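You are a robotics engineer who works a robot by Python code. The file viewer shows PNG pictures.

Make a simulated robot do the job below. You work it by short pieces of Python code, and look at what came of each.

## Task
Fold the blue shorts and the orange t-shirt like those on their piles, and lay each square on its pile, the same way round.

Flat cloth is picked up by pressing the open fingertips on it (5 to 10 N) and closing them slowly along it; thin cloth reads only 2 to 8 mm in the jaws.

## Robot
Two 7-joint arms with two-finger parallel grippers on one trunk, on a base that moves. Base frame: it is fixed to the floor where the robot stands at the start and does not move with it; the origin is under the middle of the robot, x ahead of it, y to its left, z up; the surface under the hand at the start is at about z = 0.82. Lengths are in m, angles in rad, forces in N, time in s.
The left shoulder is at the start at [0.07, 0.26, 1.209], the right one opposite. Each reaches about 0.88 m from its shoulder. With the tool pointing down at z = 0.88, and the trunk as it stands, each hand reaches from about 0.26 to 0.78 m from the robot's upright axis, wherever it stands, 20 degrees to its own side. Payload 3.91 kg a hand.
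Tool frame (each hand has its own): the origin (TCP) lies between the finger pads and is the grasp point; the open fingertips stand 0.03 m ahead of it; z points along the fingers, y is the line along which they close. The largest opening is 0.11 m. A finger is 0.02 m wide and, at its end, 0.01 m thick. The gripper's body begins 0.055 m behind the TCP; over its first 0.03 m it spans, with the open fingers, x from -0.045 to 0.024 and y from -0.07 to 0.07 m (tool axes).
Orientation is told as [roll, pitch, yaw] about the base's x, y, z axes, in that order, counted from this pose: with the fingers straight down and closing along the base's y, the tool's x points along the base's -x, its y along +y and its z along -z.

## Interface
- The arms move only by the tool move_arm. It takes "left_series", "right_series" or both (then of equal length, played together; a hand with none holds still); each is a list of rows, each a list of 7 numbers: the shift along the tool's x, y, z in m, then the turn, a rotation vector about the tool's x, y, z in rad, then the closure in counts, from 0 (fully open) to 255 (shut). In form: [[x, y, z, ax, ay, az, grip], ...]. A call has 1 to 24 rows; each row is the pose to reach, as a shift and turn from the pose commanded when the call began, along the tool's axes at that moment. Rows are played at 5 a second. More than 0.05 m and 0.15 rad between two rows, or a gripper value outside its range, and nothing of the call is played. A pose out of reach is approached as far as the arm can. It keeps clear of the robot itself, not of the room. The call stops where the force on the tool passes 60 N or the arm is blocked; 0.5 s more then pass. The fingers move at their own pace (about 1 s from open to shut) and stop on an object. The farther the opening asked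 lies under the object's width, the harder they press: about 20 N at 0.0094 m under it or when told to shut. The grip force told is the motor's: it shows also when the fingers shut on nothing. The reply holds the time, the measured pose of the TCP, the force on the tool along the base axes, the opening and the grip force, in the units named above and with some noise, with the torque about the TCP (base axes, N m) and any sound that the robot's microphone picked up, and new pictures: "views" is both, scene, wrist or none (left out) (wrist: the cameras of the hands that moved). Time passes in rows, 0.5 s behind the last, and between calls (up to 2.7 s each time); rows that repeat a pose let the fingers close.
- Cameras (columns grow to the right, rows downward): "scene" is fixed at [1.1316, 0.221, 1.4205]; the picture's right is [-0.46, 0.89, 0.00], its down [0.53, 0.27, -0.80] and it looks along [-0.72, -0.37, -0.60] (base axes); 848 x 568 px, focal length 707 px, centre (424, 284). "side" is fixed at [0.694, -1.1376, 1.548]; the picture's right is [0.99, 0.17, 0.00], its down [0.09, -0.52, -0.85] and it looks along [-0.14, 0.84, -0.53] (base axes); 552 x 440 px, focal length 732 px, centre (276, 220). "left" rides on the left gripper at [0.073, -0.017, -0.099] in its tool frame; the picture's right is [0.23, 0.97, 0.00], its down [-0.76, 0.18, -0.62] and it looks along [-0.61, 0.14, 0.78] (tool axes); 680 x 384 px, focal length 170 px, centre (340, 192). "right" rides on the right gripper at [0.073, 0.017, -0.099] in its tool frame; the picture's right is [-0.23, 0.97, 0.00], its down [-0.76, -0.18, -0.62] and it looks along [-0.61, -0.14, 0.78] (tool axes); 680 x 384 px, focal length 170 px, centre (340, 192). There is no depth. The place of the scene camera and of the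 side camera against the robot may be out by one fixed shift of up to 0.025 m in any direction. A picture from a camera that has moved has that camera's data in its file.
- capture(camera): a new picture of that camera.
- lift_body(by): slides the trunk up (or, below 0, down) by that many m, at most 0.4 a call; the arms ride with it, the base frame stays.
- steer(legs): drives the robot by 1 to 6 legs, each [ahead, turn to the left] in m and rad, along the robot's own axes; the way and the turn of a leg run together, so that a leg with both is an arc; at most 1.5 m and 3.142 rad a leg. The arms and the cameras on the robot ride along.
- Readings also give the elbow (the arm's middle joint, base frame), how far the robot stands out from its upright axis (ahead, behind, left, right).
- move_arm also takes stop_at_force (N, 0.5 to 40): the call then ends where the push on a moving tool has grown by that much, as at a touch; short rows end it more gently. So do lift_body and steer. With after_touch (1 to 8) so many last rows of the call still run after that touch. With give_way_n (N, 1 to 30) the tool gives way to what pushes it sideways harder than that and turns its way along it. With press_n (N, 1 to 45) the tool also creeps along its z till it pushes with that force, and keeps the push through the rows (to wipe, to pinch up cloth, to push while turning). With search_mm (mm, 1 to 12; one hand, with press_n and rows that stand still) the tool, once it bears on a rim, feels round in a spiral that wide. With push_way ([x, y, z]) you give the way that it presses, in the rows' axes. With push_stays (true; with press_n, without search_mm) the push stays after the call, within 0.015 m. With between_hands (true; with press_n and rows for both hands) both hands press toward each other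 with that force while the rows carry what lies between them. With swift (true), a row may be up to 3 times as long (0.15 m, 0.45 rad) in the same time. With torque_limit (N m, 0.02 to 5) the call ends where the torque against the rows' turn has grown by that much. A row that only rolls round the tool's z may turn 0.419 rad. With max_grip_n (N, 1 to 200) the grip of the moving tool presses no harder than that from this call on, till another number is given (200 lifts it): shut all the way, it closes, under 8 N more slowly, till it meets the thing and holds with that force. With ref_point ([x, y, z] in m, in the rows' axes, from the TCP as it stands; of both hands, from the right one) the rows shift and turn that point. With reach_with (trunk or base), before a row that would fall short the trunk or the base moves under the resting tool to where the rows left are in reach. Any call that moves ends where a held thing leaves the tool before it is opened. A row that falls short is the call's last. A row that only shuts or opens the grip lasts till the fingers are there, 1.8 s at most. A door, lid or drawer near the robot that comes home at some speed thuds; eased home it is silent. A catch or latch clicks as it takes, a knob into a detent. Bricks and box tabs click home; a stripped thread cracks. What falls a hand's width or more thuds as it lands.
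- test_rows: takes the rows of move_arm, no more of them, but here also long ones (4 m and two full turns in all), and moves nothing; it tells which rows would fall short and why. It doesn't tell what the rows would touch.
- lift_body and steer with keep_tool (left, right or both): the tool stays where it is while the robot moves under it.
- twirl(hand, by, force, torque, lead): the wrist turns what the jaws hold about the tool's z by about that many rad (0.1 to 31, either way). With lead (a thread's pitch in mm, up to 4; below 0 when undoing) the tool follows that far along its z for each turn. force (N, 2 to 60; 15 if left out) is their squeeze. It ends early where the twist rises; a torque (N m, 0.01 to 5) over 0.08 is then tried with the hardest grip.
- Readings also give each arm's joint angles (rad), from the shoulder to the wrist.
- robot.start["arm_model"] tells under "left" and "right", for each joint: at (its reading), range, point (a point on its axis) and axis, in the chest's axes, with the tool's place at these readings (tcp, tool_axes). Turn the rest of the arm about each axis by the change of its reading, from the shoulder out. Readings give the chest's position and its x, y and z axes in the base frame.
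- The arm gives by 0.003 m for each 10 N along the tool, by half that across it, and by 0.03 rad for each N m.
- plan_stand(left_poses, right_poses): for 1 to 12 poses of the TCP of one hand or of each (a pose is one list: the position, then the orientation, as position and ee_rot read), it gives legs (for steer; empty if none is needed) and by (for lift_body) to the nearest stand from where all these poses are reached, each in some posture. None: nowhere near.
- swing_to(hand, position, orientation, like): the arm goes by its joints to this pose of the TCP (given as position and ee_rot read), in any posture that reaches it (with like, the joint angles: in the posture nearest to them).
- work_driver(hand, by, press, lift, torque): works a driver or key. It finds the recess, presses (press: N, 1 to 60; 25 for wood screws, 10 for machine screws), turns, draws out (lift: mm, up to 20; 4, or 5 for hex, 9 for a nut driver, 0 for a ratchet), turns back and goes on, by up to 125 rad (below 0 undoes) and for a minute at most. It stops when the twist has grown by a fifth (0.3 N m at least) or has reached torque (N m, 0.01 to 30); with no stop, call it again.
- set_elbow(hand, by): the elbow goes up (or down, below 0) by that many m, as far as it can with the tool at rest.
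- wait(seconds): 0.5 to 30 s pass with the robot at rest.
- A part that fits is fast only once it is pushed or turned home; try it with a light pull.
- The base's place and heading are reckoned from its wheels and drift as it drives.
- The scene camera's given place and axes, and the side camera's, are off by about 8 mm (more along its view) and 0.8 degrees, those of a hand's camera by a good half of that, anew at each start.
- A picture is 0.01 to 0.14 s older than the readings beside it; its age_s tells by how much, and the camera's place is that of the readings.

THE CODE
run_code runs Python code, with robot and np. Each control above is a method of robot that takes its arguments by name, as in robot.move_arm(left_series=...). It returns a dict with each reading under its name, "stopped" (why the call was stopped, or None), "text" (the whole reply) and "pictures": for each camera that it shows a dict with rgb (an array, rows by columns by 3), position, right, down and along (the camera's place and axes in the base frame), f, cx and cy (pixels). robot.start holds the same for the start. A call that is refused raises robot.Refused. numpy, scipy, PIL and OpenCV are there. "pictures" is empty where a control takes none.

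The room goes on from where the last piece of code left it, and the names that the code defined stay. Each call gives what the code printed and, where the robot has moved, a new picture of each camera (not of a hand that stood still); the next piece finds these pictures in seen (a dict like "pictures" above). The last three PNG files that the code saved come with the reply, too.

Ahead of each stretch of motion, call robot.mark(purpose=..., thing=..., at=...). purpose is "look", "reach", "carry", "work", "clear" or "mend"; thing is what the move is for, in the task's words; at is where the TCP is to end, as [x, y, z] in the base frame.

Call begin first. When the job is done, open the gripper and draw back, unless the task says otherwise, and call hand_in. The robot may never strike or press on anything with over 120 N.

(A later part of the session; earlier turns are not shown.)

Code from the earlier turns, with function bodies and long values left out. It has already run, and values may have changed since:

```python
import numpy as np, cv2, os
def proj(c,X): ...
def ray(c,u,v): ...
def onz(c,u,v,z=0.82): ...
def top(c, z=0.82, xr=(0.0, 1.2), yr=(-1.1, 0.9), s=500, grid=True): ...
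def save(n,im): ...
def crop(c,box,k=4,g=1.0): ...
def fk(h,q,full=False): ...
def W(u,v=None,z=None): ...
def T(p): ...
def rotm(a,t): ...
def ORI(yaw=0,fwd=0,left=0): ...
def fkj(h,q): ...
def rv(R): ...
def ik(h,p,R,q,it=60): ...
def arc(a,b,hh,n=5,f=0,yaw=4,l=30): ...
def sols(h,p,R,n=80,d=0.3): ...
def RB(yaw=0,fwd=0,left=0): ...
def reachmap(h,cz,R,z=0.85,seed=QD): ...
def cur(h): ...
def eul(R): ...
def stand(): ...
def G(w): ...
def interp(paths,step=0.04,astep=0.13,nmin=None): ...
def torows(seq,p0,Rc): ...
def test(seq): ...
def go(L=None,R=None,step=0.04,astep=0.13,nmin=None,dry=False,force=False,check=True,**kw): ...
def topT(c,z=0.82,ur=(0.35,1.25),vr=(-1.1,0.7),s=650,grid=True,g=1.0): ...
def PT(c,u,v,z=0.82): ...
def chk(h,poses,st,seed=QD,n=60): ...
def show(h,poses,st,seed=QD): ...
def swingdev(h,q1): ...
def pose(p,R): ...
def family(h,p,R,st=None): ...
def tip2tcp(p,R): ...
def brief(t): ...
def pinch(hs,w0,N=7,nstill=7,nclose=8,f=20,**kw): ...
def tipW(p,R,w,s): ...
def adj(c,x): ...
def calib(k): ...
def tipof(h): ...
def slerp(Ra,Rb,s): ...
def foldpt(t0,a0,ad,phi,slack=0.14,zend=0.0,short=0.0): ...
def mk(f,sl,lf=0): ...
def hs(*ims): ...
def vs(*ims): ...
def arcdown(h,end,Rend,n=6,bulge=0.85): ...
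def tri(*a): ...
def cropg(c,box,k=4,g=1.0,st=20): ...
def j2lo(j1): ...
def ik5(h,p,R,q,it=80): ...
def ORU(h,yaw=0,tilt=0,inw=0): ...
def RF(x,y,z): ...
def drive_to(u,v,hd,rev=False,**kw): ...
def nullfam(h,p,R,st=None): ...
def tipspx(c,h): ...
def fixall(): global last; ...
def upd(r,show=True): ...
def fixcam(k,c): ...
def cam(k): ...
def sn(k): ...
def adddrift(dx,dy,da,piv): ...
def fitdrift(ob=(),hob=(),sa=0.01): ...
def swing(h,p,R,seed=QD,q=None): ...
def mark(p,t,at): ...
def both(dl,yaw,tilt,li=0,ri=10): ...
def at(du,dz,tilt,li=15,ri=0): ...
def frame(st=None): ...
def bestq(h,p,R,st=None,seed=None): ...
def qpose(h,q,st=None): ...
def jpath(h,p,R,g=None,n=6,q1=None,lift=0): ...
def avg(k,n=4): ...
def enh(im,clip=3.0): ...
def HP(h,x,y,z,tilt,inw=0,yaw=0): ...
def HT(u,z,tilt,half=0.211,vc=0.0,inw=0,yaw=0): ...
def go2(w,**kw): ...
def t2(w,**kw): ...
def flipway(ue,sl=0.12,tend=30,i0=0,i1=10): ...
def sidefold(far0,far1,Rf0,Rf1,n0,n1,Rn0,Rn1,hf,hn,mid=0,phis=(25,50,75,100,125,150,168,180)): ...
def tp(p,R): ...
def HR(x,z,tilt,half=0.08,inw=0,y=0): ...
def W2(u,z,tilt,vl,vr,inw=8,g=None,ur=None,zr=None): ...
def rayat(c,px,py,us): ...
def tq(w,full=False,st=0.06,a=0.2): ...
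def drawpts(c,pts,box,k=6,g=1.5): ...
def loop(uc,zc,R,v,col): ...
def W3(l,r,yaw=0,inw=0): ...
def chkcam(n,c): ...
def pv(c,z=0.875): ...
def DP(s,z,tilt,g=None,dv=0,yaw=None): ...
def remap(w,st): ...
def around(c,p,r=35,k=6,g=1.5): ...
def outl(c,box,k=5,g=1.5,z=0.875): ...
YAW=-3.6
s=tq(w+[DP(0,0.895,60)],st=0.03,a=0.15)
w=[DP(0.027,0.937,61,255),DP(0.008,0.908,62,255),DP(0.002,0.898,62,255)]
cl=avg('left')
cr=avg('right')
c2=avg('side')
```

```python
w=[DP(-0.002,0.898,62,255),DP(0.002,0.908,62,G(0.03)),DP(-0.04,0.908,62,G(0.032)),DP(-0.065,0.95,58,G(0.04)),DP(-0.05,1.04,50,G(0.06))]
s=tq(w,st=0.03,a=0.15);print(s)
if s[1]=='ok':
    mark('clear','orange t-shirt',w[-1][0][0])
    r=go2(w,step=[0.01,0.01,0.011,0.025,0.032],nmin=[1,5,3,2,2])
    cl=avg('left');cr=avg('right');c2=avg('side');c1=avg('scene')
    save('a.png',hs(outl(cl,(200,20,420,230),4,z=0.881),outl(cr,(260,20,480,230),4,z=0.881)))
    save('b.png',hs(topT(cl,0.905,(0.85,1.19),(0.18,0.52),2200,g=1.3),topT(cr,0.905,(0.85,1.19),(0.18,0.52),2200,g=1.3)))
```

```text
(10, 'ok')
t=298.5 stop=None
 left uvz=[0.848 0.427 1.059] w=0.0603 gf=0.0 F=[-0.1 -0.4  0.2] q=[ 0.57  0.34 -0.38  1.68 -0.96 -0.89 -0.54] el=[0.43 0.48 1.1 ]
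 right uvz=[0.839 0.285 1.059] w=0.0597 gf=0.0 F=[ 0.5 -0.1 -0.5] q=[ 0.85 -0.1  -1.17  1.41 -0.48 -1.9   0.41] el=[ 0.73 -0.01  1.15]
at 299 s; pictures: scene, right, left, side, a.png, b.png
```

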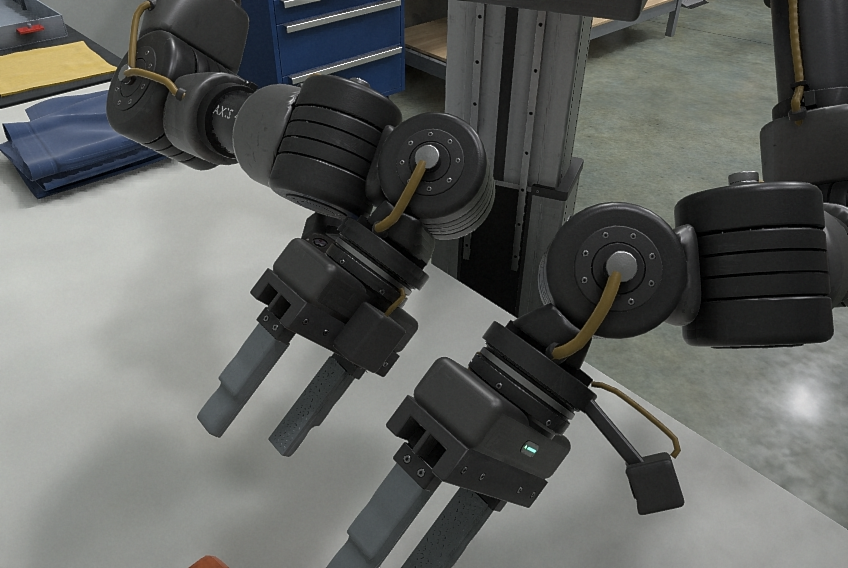

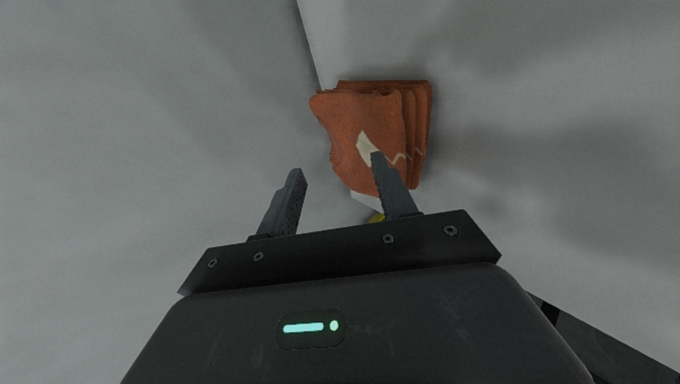

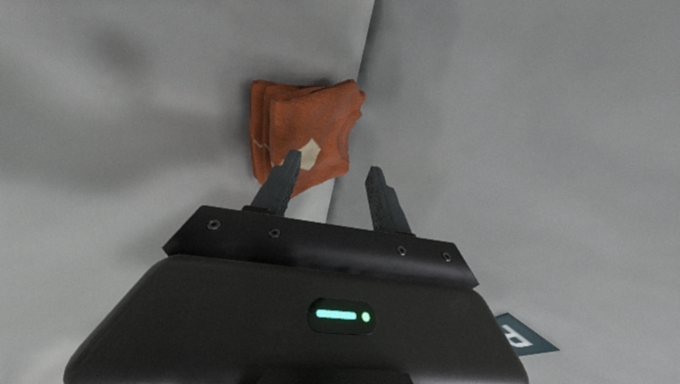

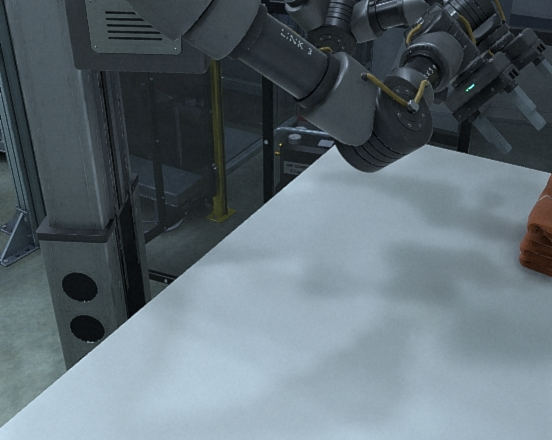

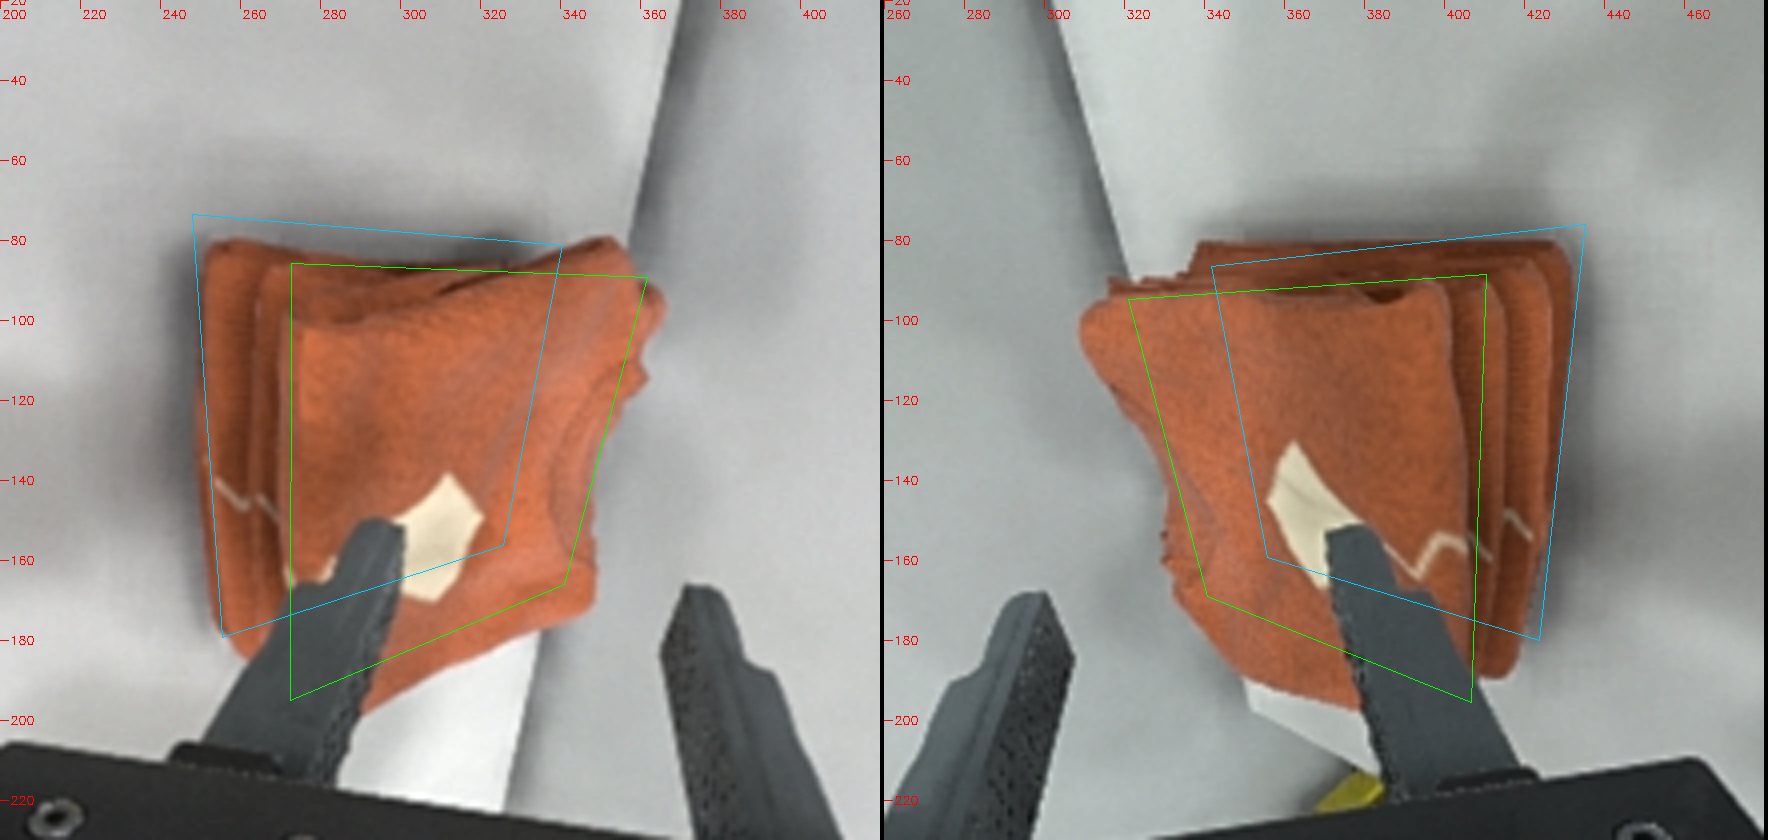

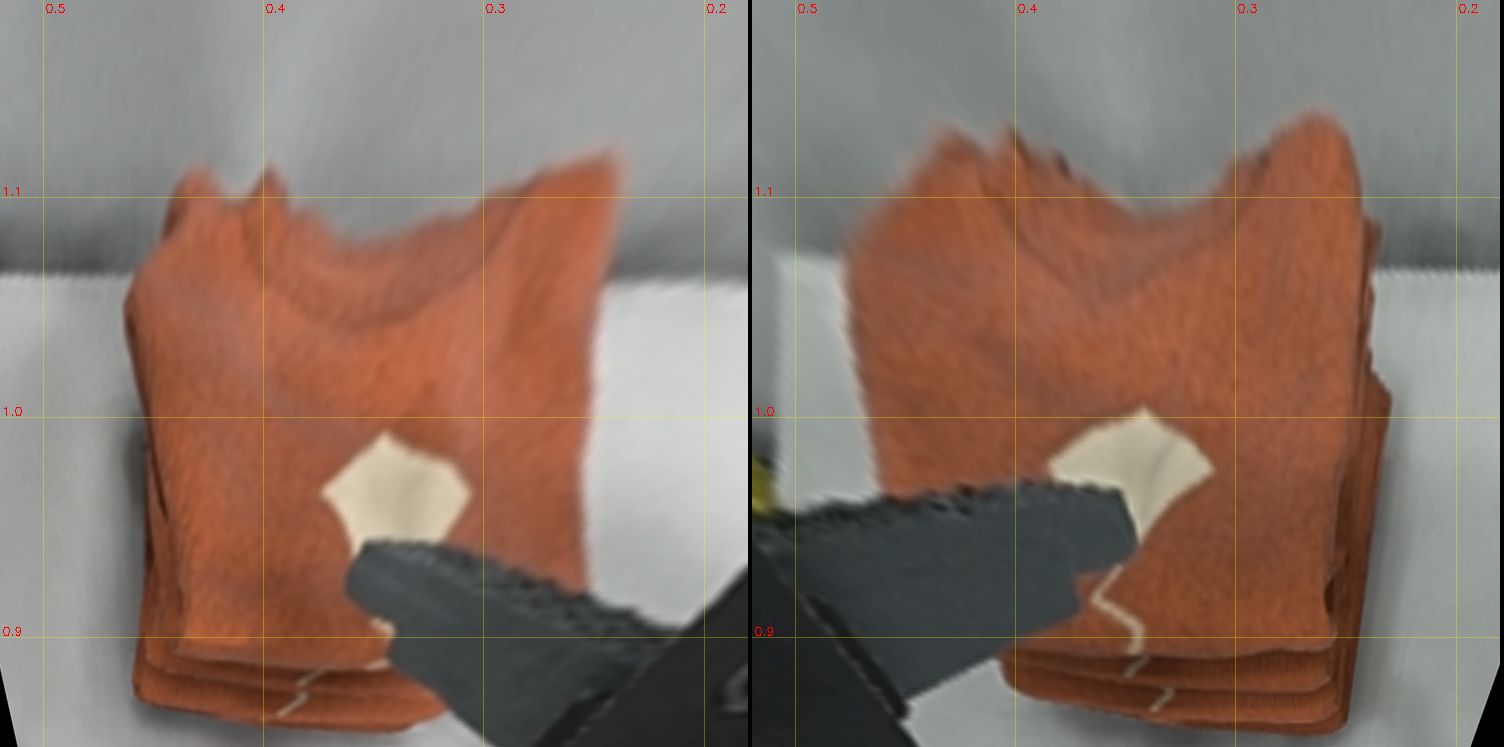

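```python
save('a.png',hs(cropg(cl,(240,70,375,210),6,1.5,10),cropg(cr,(300,70,440,210),6,1.5,10)))
print('kite top',tri((cl,321,149),(cr,355.5,145)),'kite L',tri((cl,312,138),(cr,369,166.5)),'kite R',tri((cl,309,170.5),(cr,362,130)))
print('shR',tri((cl,348,171),(cr,310,101)),'shL',tri((cl,366,96),(cr,332.5,168)),'neckL',tri((cl,362,114),(cr,329.5,160)))
print('neck bottom',tri((cl,338,145),(cr,342,153)))
print('fold R',tri((c2,528,226),(cr,400,93)), 'fold L',PT(cl,271,98,0.897))
save('b.png',hs(cropg(c2,(480,150,552,290),6,1.6,10),cropg(c1,(0,70,220,215),4,1.3)))
```

```text
kite top (array([1.002, 0.341, 0.902]), np.float64(0.0038)) kite L (array([0.965, 0.377, 0.911]), np.float64(0.0035)) kite R (array([0.967, 0.307, 0.909]), np.float64(0.0037))
shR (array([1.108, 0.251, 0.912]), np.float64(0.0021)) shL (array([1.134, 0.43 , 0.895]), np.float64(0.0048)) neckL (array([1.12 , 0.397, 0.905]), np.float64(0.0041))
neck bottom (array([1.027, 0.353, 0.922]), np.float64(0.003))
fold R (array([0.898, 0.259, 0.901]), np.float64(0.0002)) fold L [0.898 0.439 0.897]
at 299 s; pictures: a.png, b.png
```

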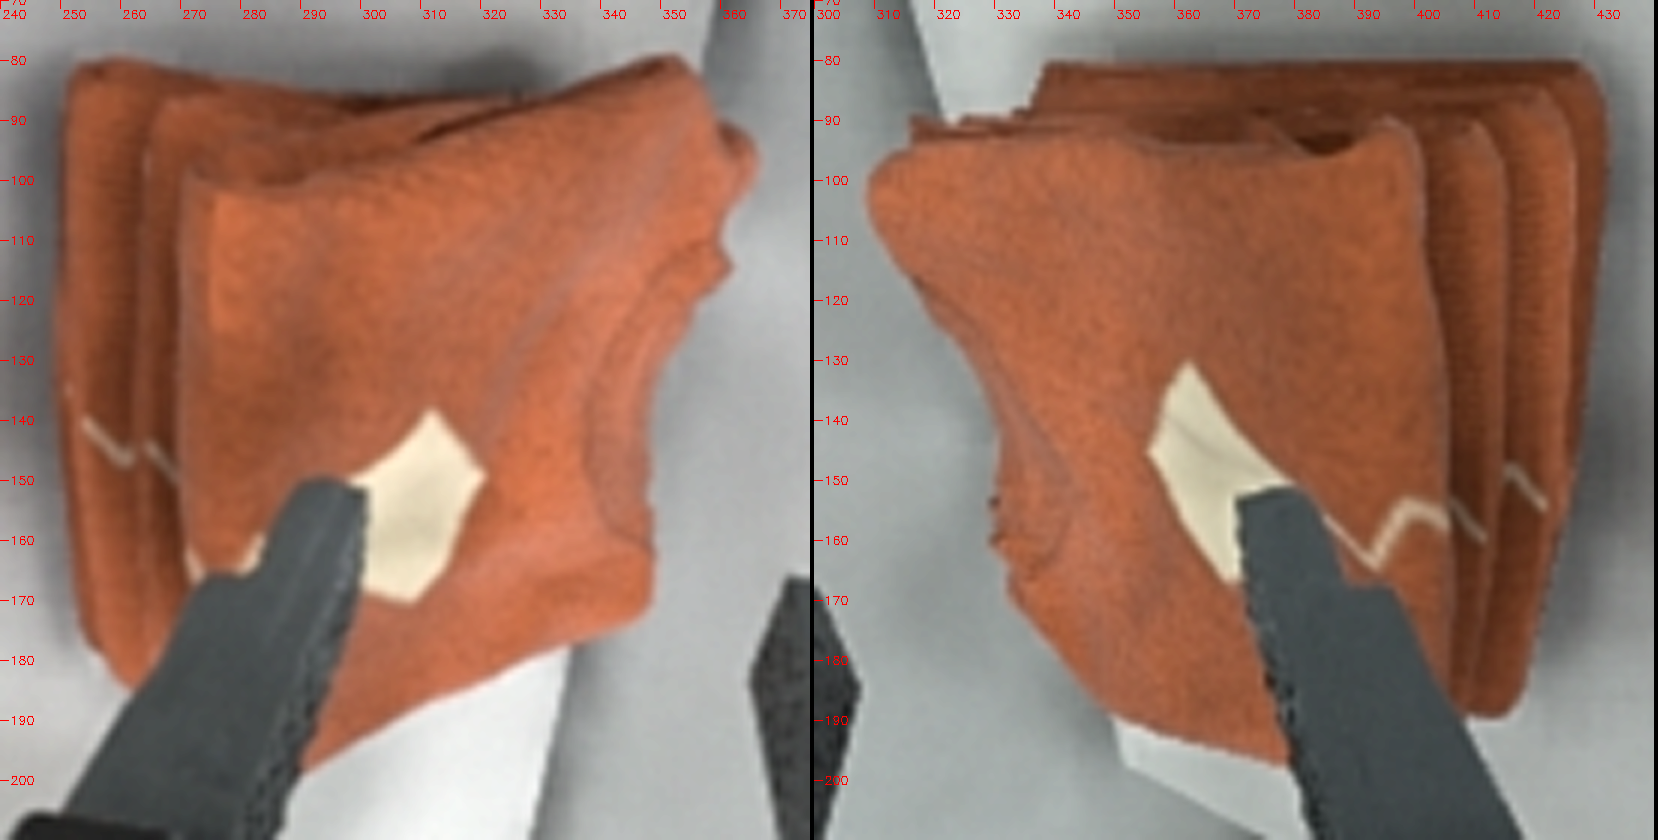

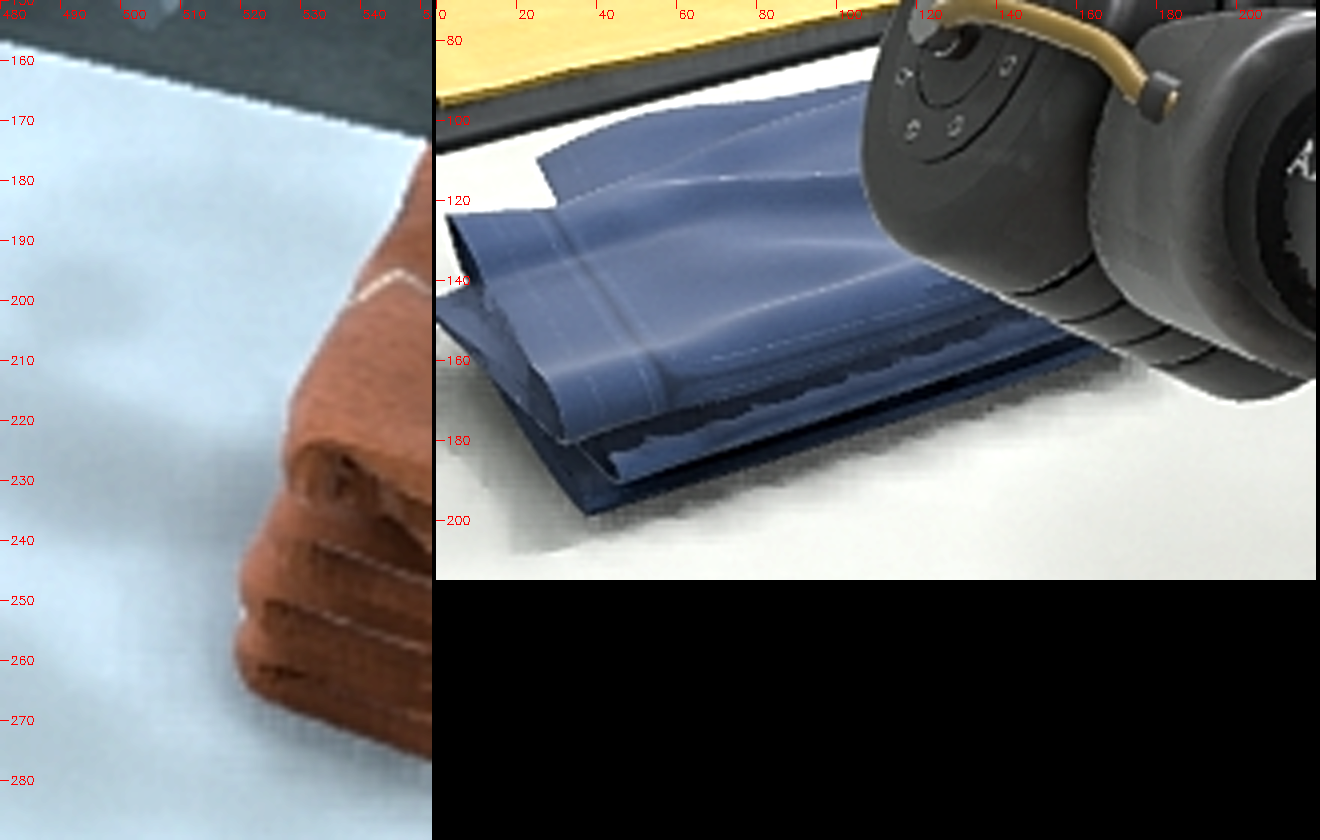

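```python
w=[W3((0.76,0.40,1.05,50,0),(0.79,0.17,1.05,50,0),yaw=10)]
s=tq(w,st=0.03,a=0.12);print(s)
if s[1]=='ok':
    mark('clear','orange t-shirt',w[-1][0][0])
    r=go2(w,step=0.03,astep=0.1)
    cl=avg('left');cr=avg('right');c1=avg('scene')
    save('a.png',hs(cropg(c1,(0,60,230,215),4,1.3),topT(c1,0.86,(0.44,0.84),(-0.9,-0.48),1500,g=1.4)))
```

```text
(5, "right : row 1, 2, 3, 4, 5 (row 1: the arm would meet the robot's body; short by 0.009 m and 0.017 rad")
at 299 s; pictures: scene, side
```

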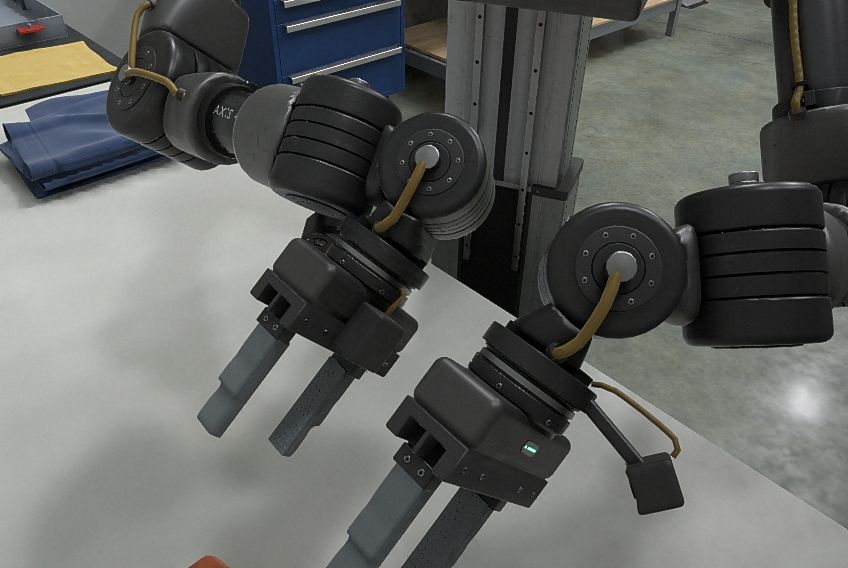

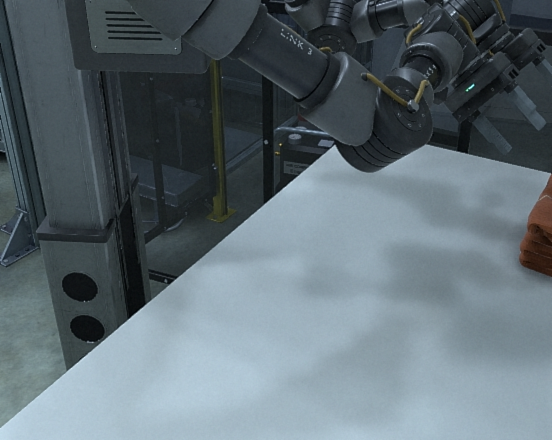

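```python
for yaw,tl,zz in ((22,58,1.04),(24,62,1.03),(24,65,1.02)):
    w=[W3((0.75,0.40,zz,tl,0),(0.83,0.14,zz,tl,0),yaw=yaw)]
    s=tq(w,st=0.03,a=0.1);print(yaw,tl,s)
    if s[1]=='ok': break
if s[1]=='ok':
    mark('clear','orange t-shirt',w[-1][0][0])
    r=go2(w,step=0.03,astep=0.1)
    cl=avg('left');cr=avg('right');c1=avg('scene')
    save('a.png',hs(cropg(c1,(0,60,230,215),4,1.3),topT(c1,0.86,(0.44,0.84),(-0.9,-0.48),1500,g=1.4)))
```

```text
22 58 (6, "right : row 2, 3, 4, 5, 6 (row 2: the arm would meet the robot's body; short by 0.023 m and 0.07 rad")
24 62 (6, 'ok')
t=301.4 stop=None
 left uvz=[0.726 0.39  1.044] w=0.1095 gf=0.0 F=[-0.4 -0.4  0.1] q=[ 0.25  0.31 -0.98  2.11  1.26 -1.02 -1.86] el=[0.34 0.41 1.03]
 right uvz=[0.805 0.129 1.044] w=0.1098 gf=0.0 F=[ 0.2  0.1 -0.1] q=[ 0.92  0.42 -1.56  2.13 -0.79 -1.78  0.78] el=[ 0.81 -0.18  1.17]
at 301 s; pictures: scene, right, left, side, a.png
```

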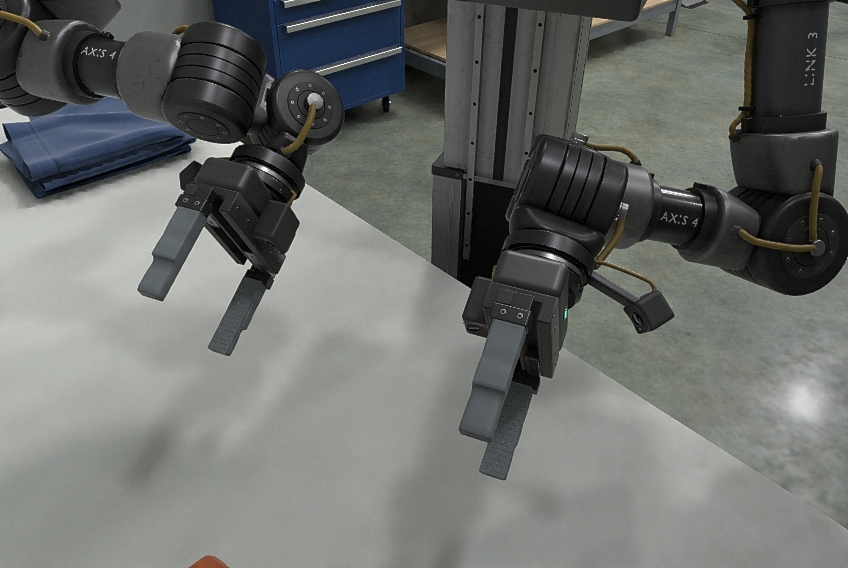

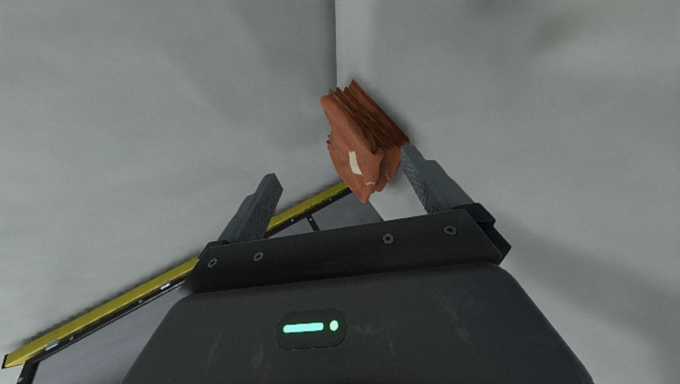

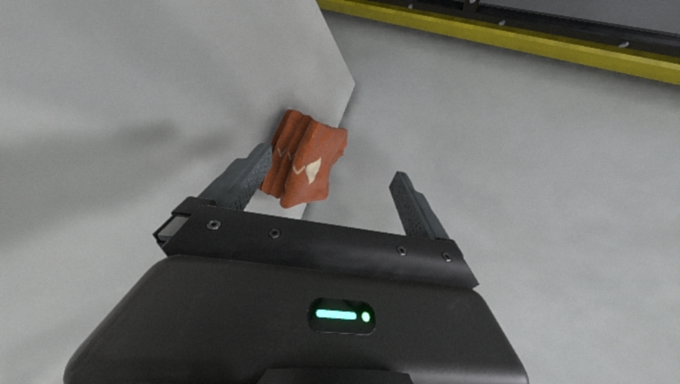

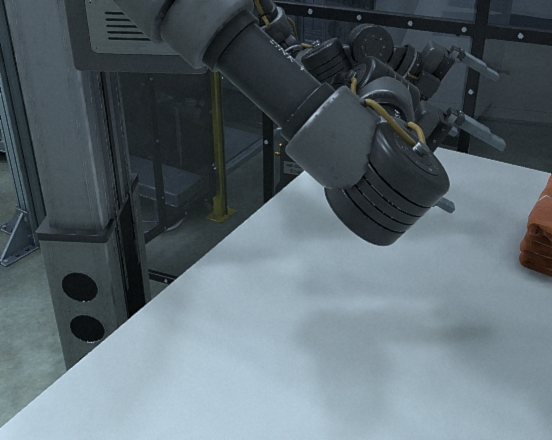

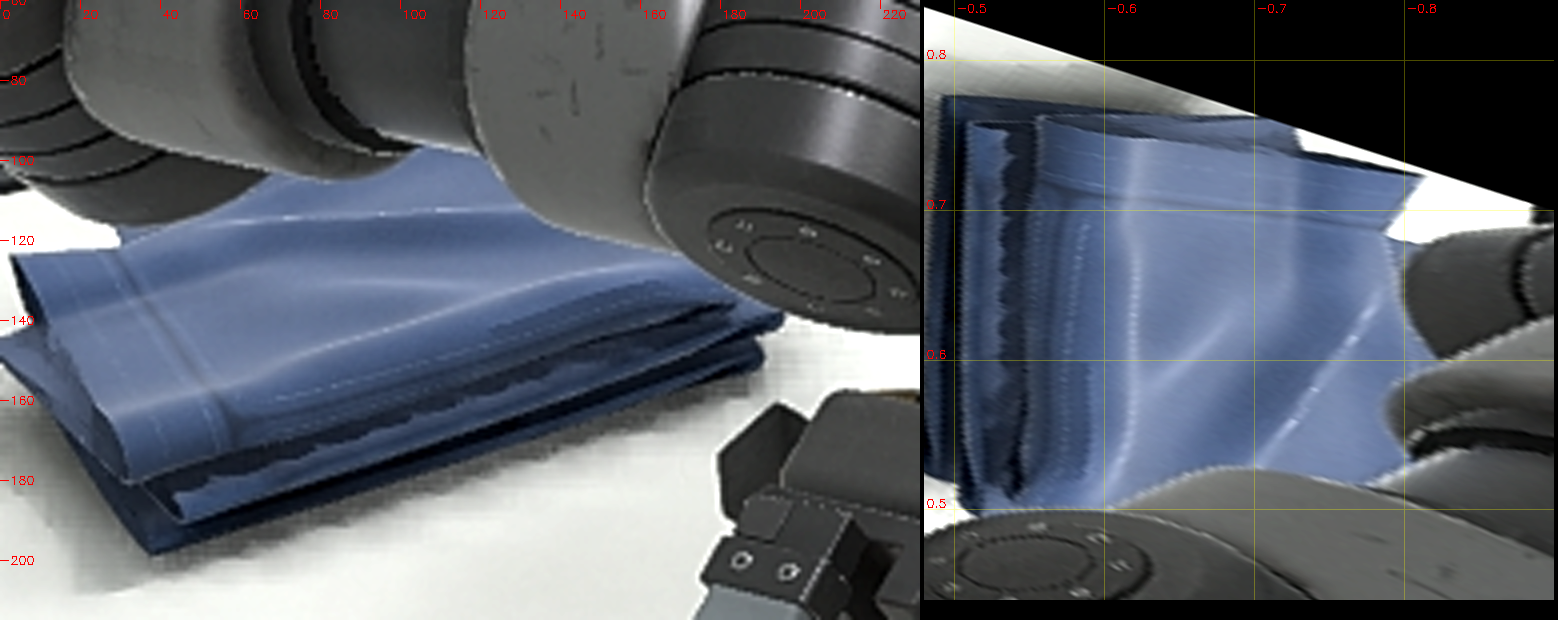

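```python
save('a.png',hs(np.ascontiguousarray(np.rot90(cropg(cl,(250,100,360,215),7,1.5,200),1)),np.ascontiguousarray(np.rot90(cropg(cr,(310,70,425,210),7,1.5,200),-1))))
```

```text
at 301 s; pictures: a.png
```

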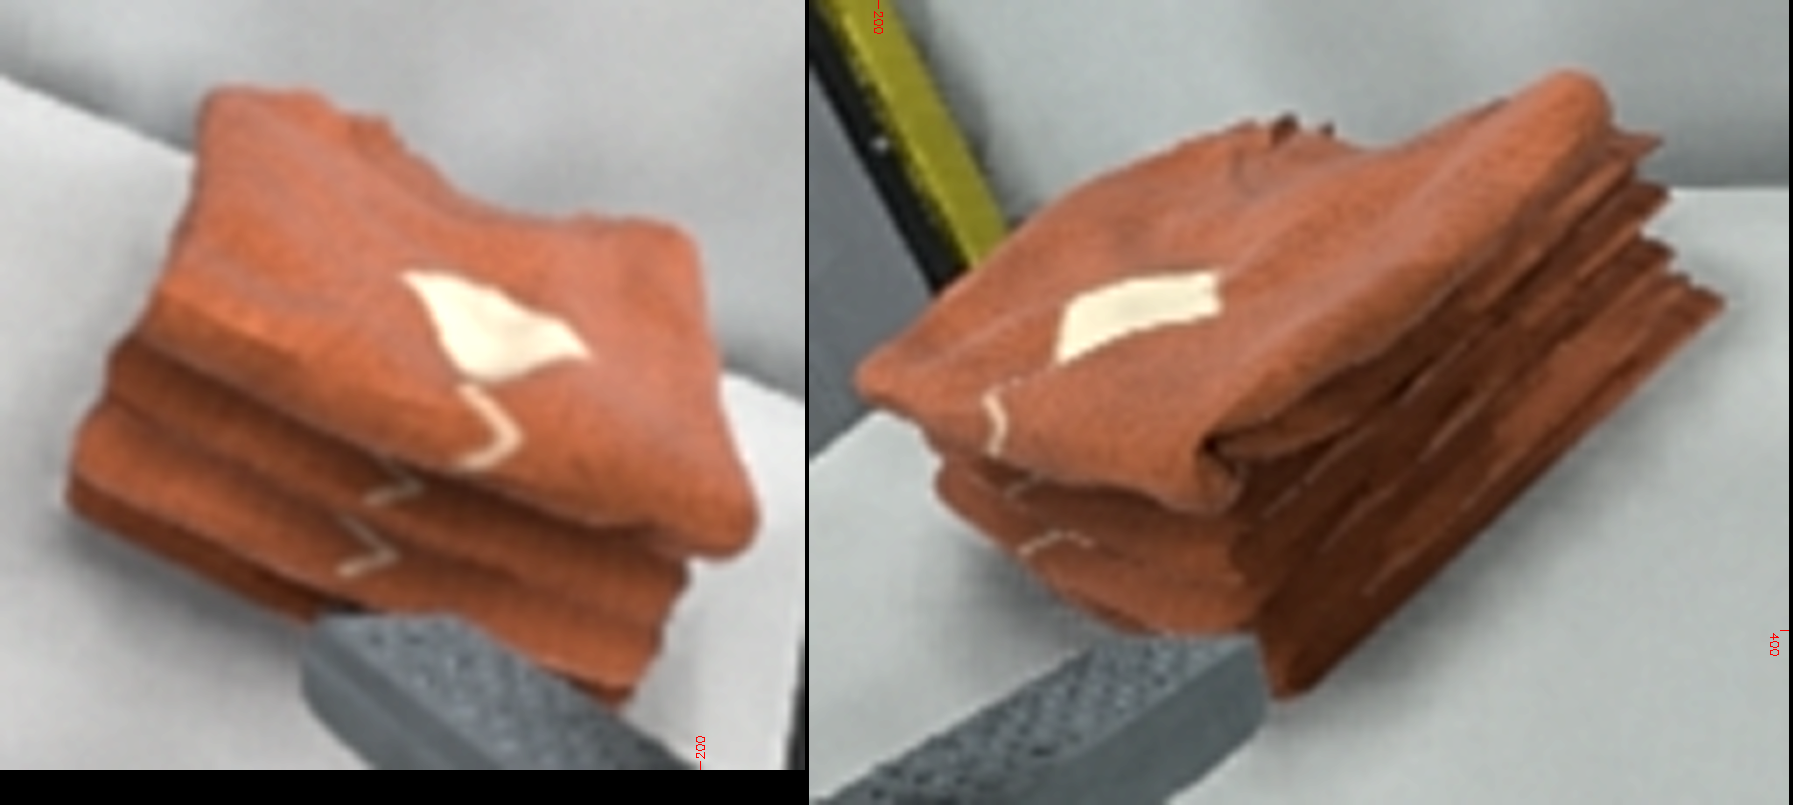

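Request:
hand_in()

```text
Handed in.
```

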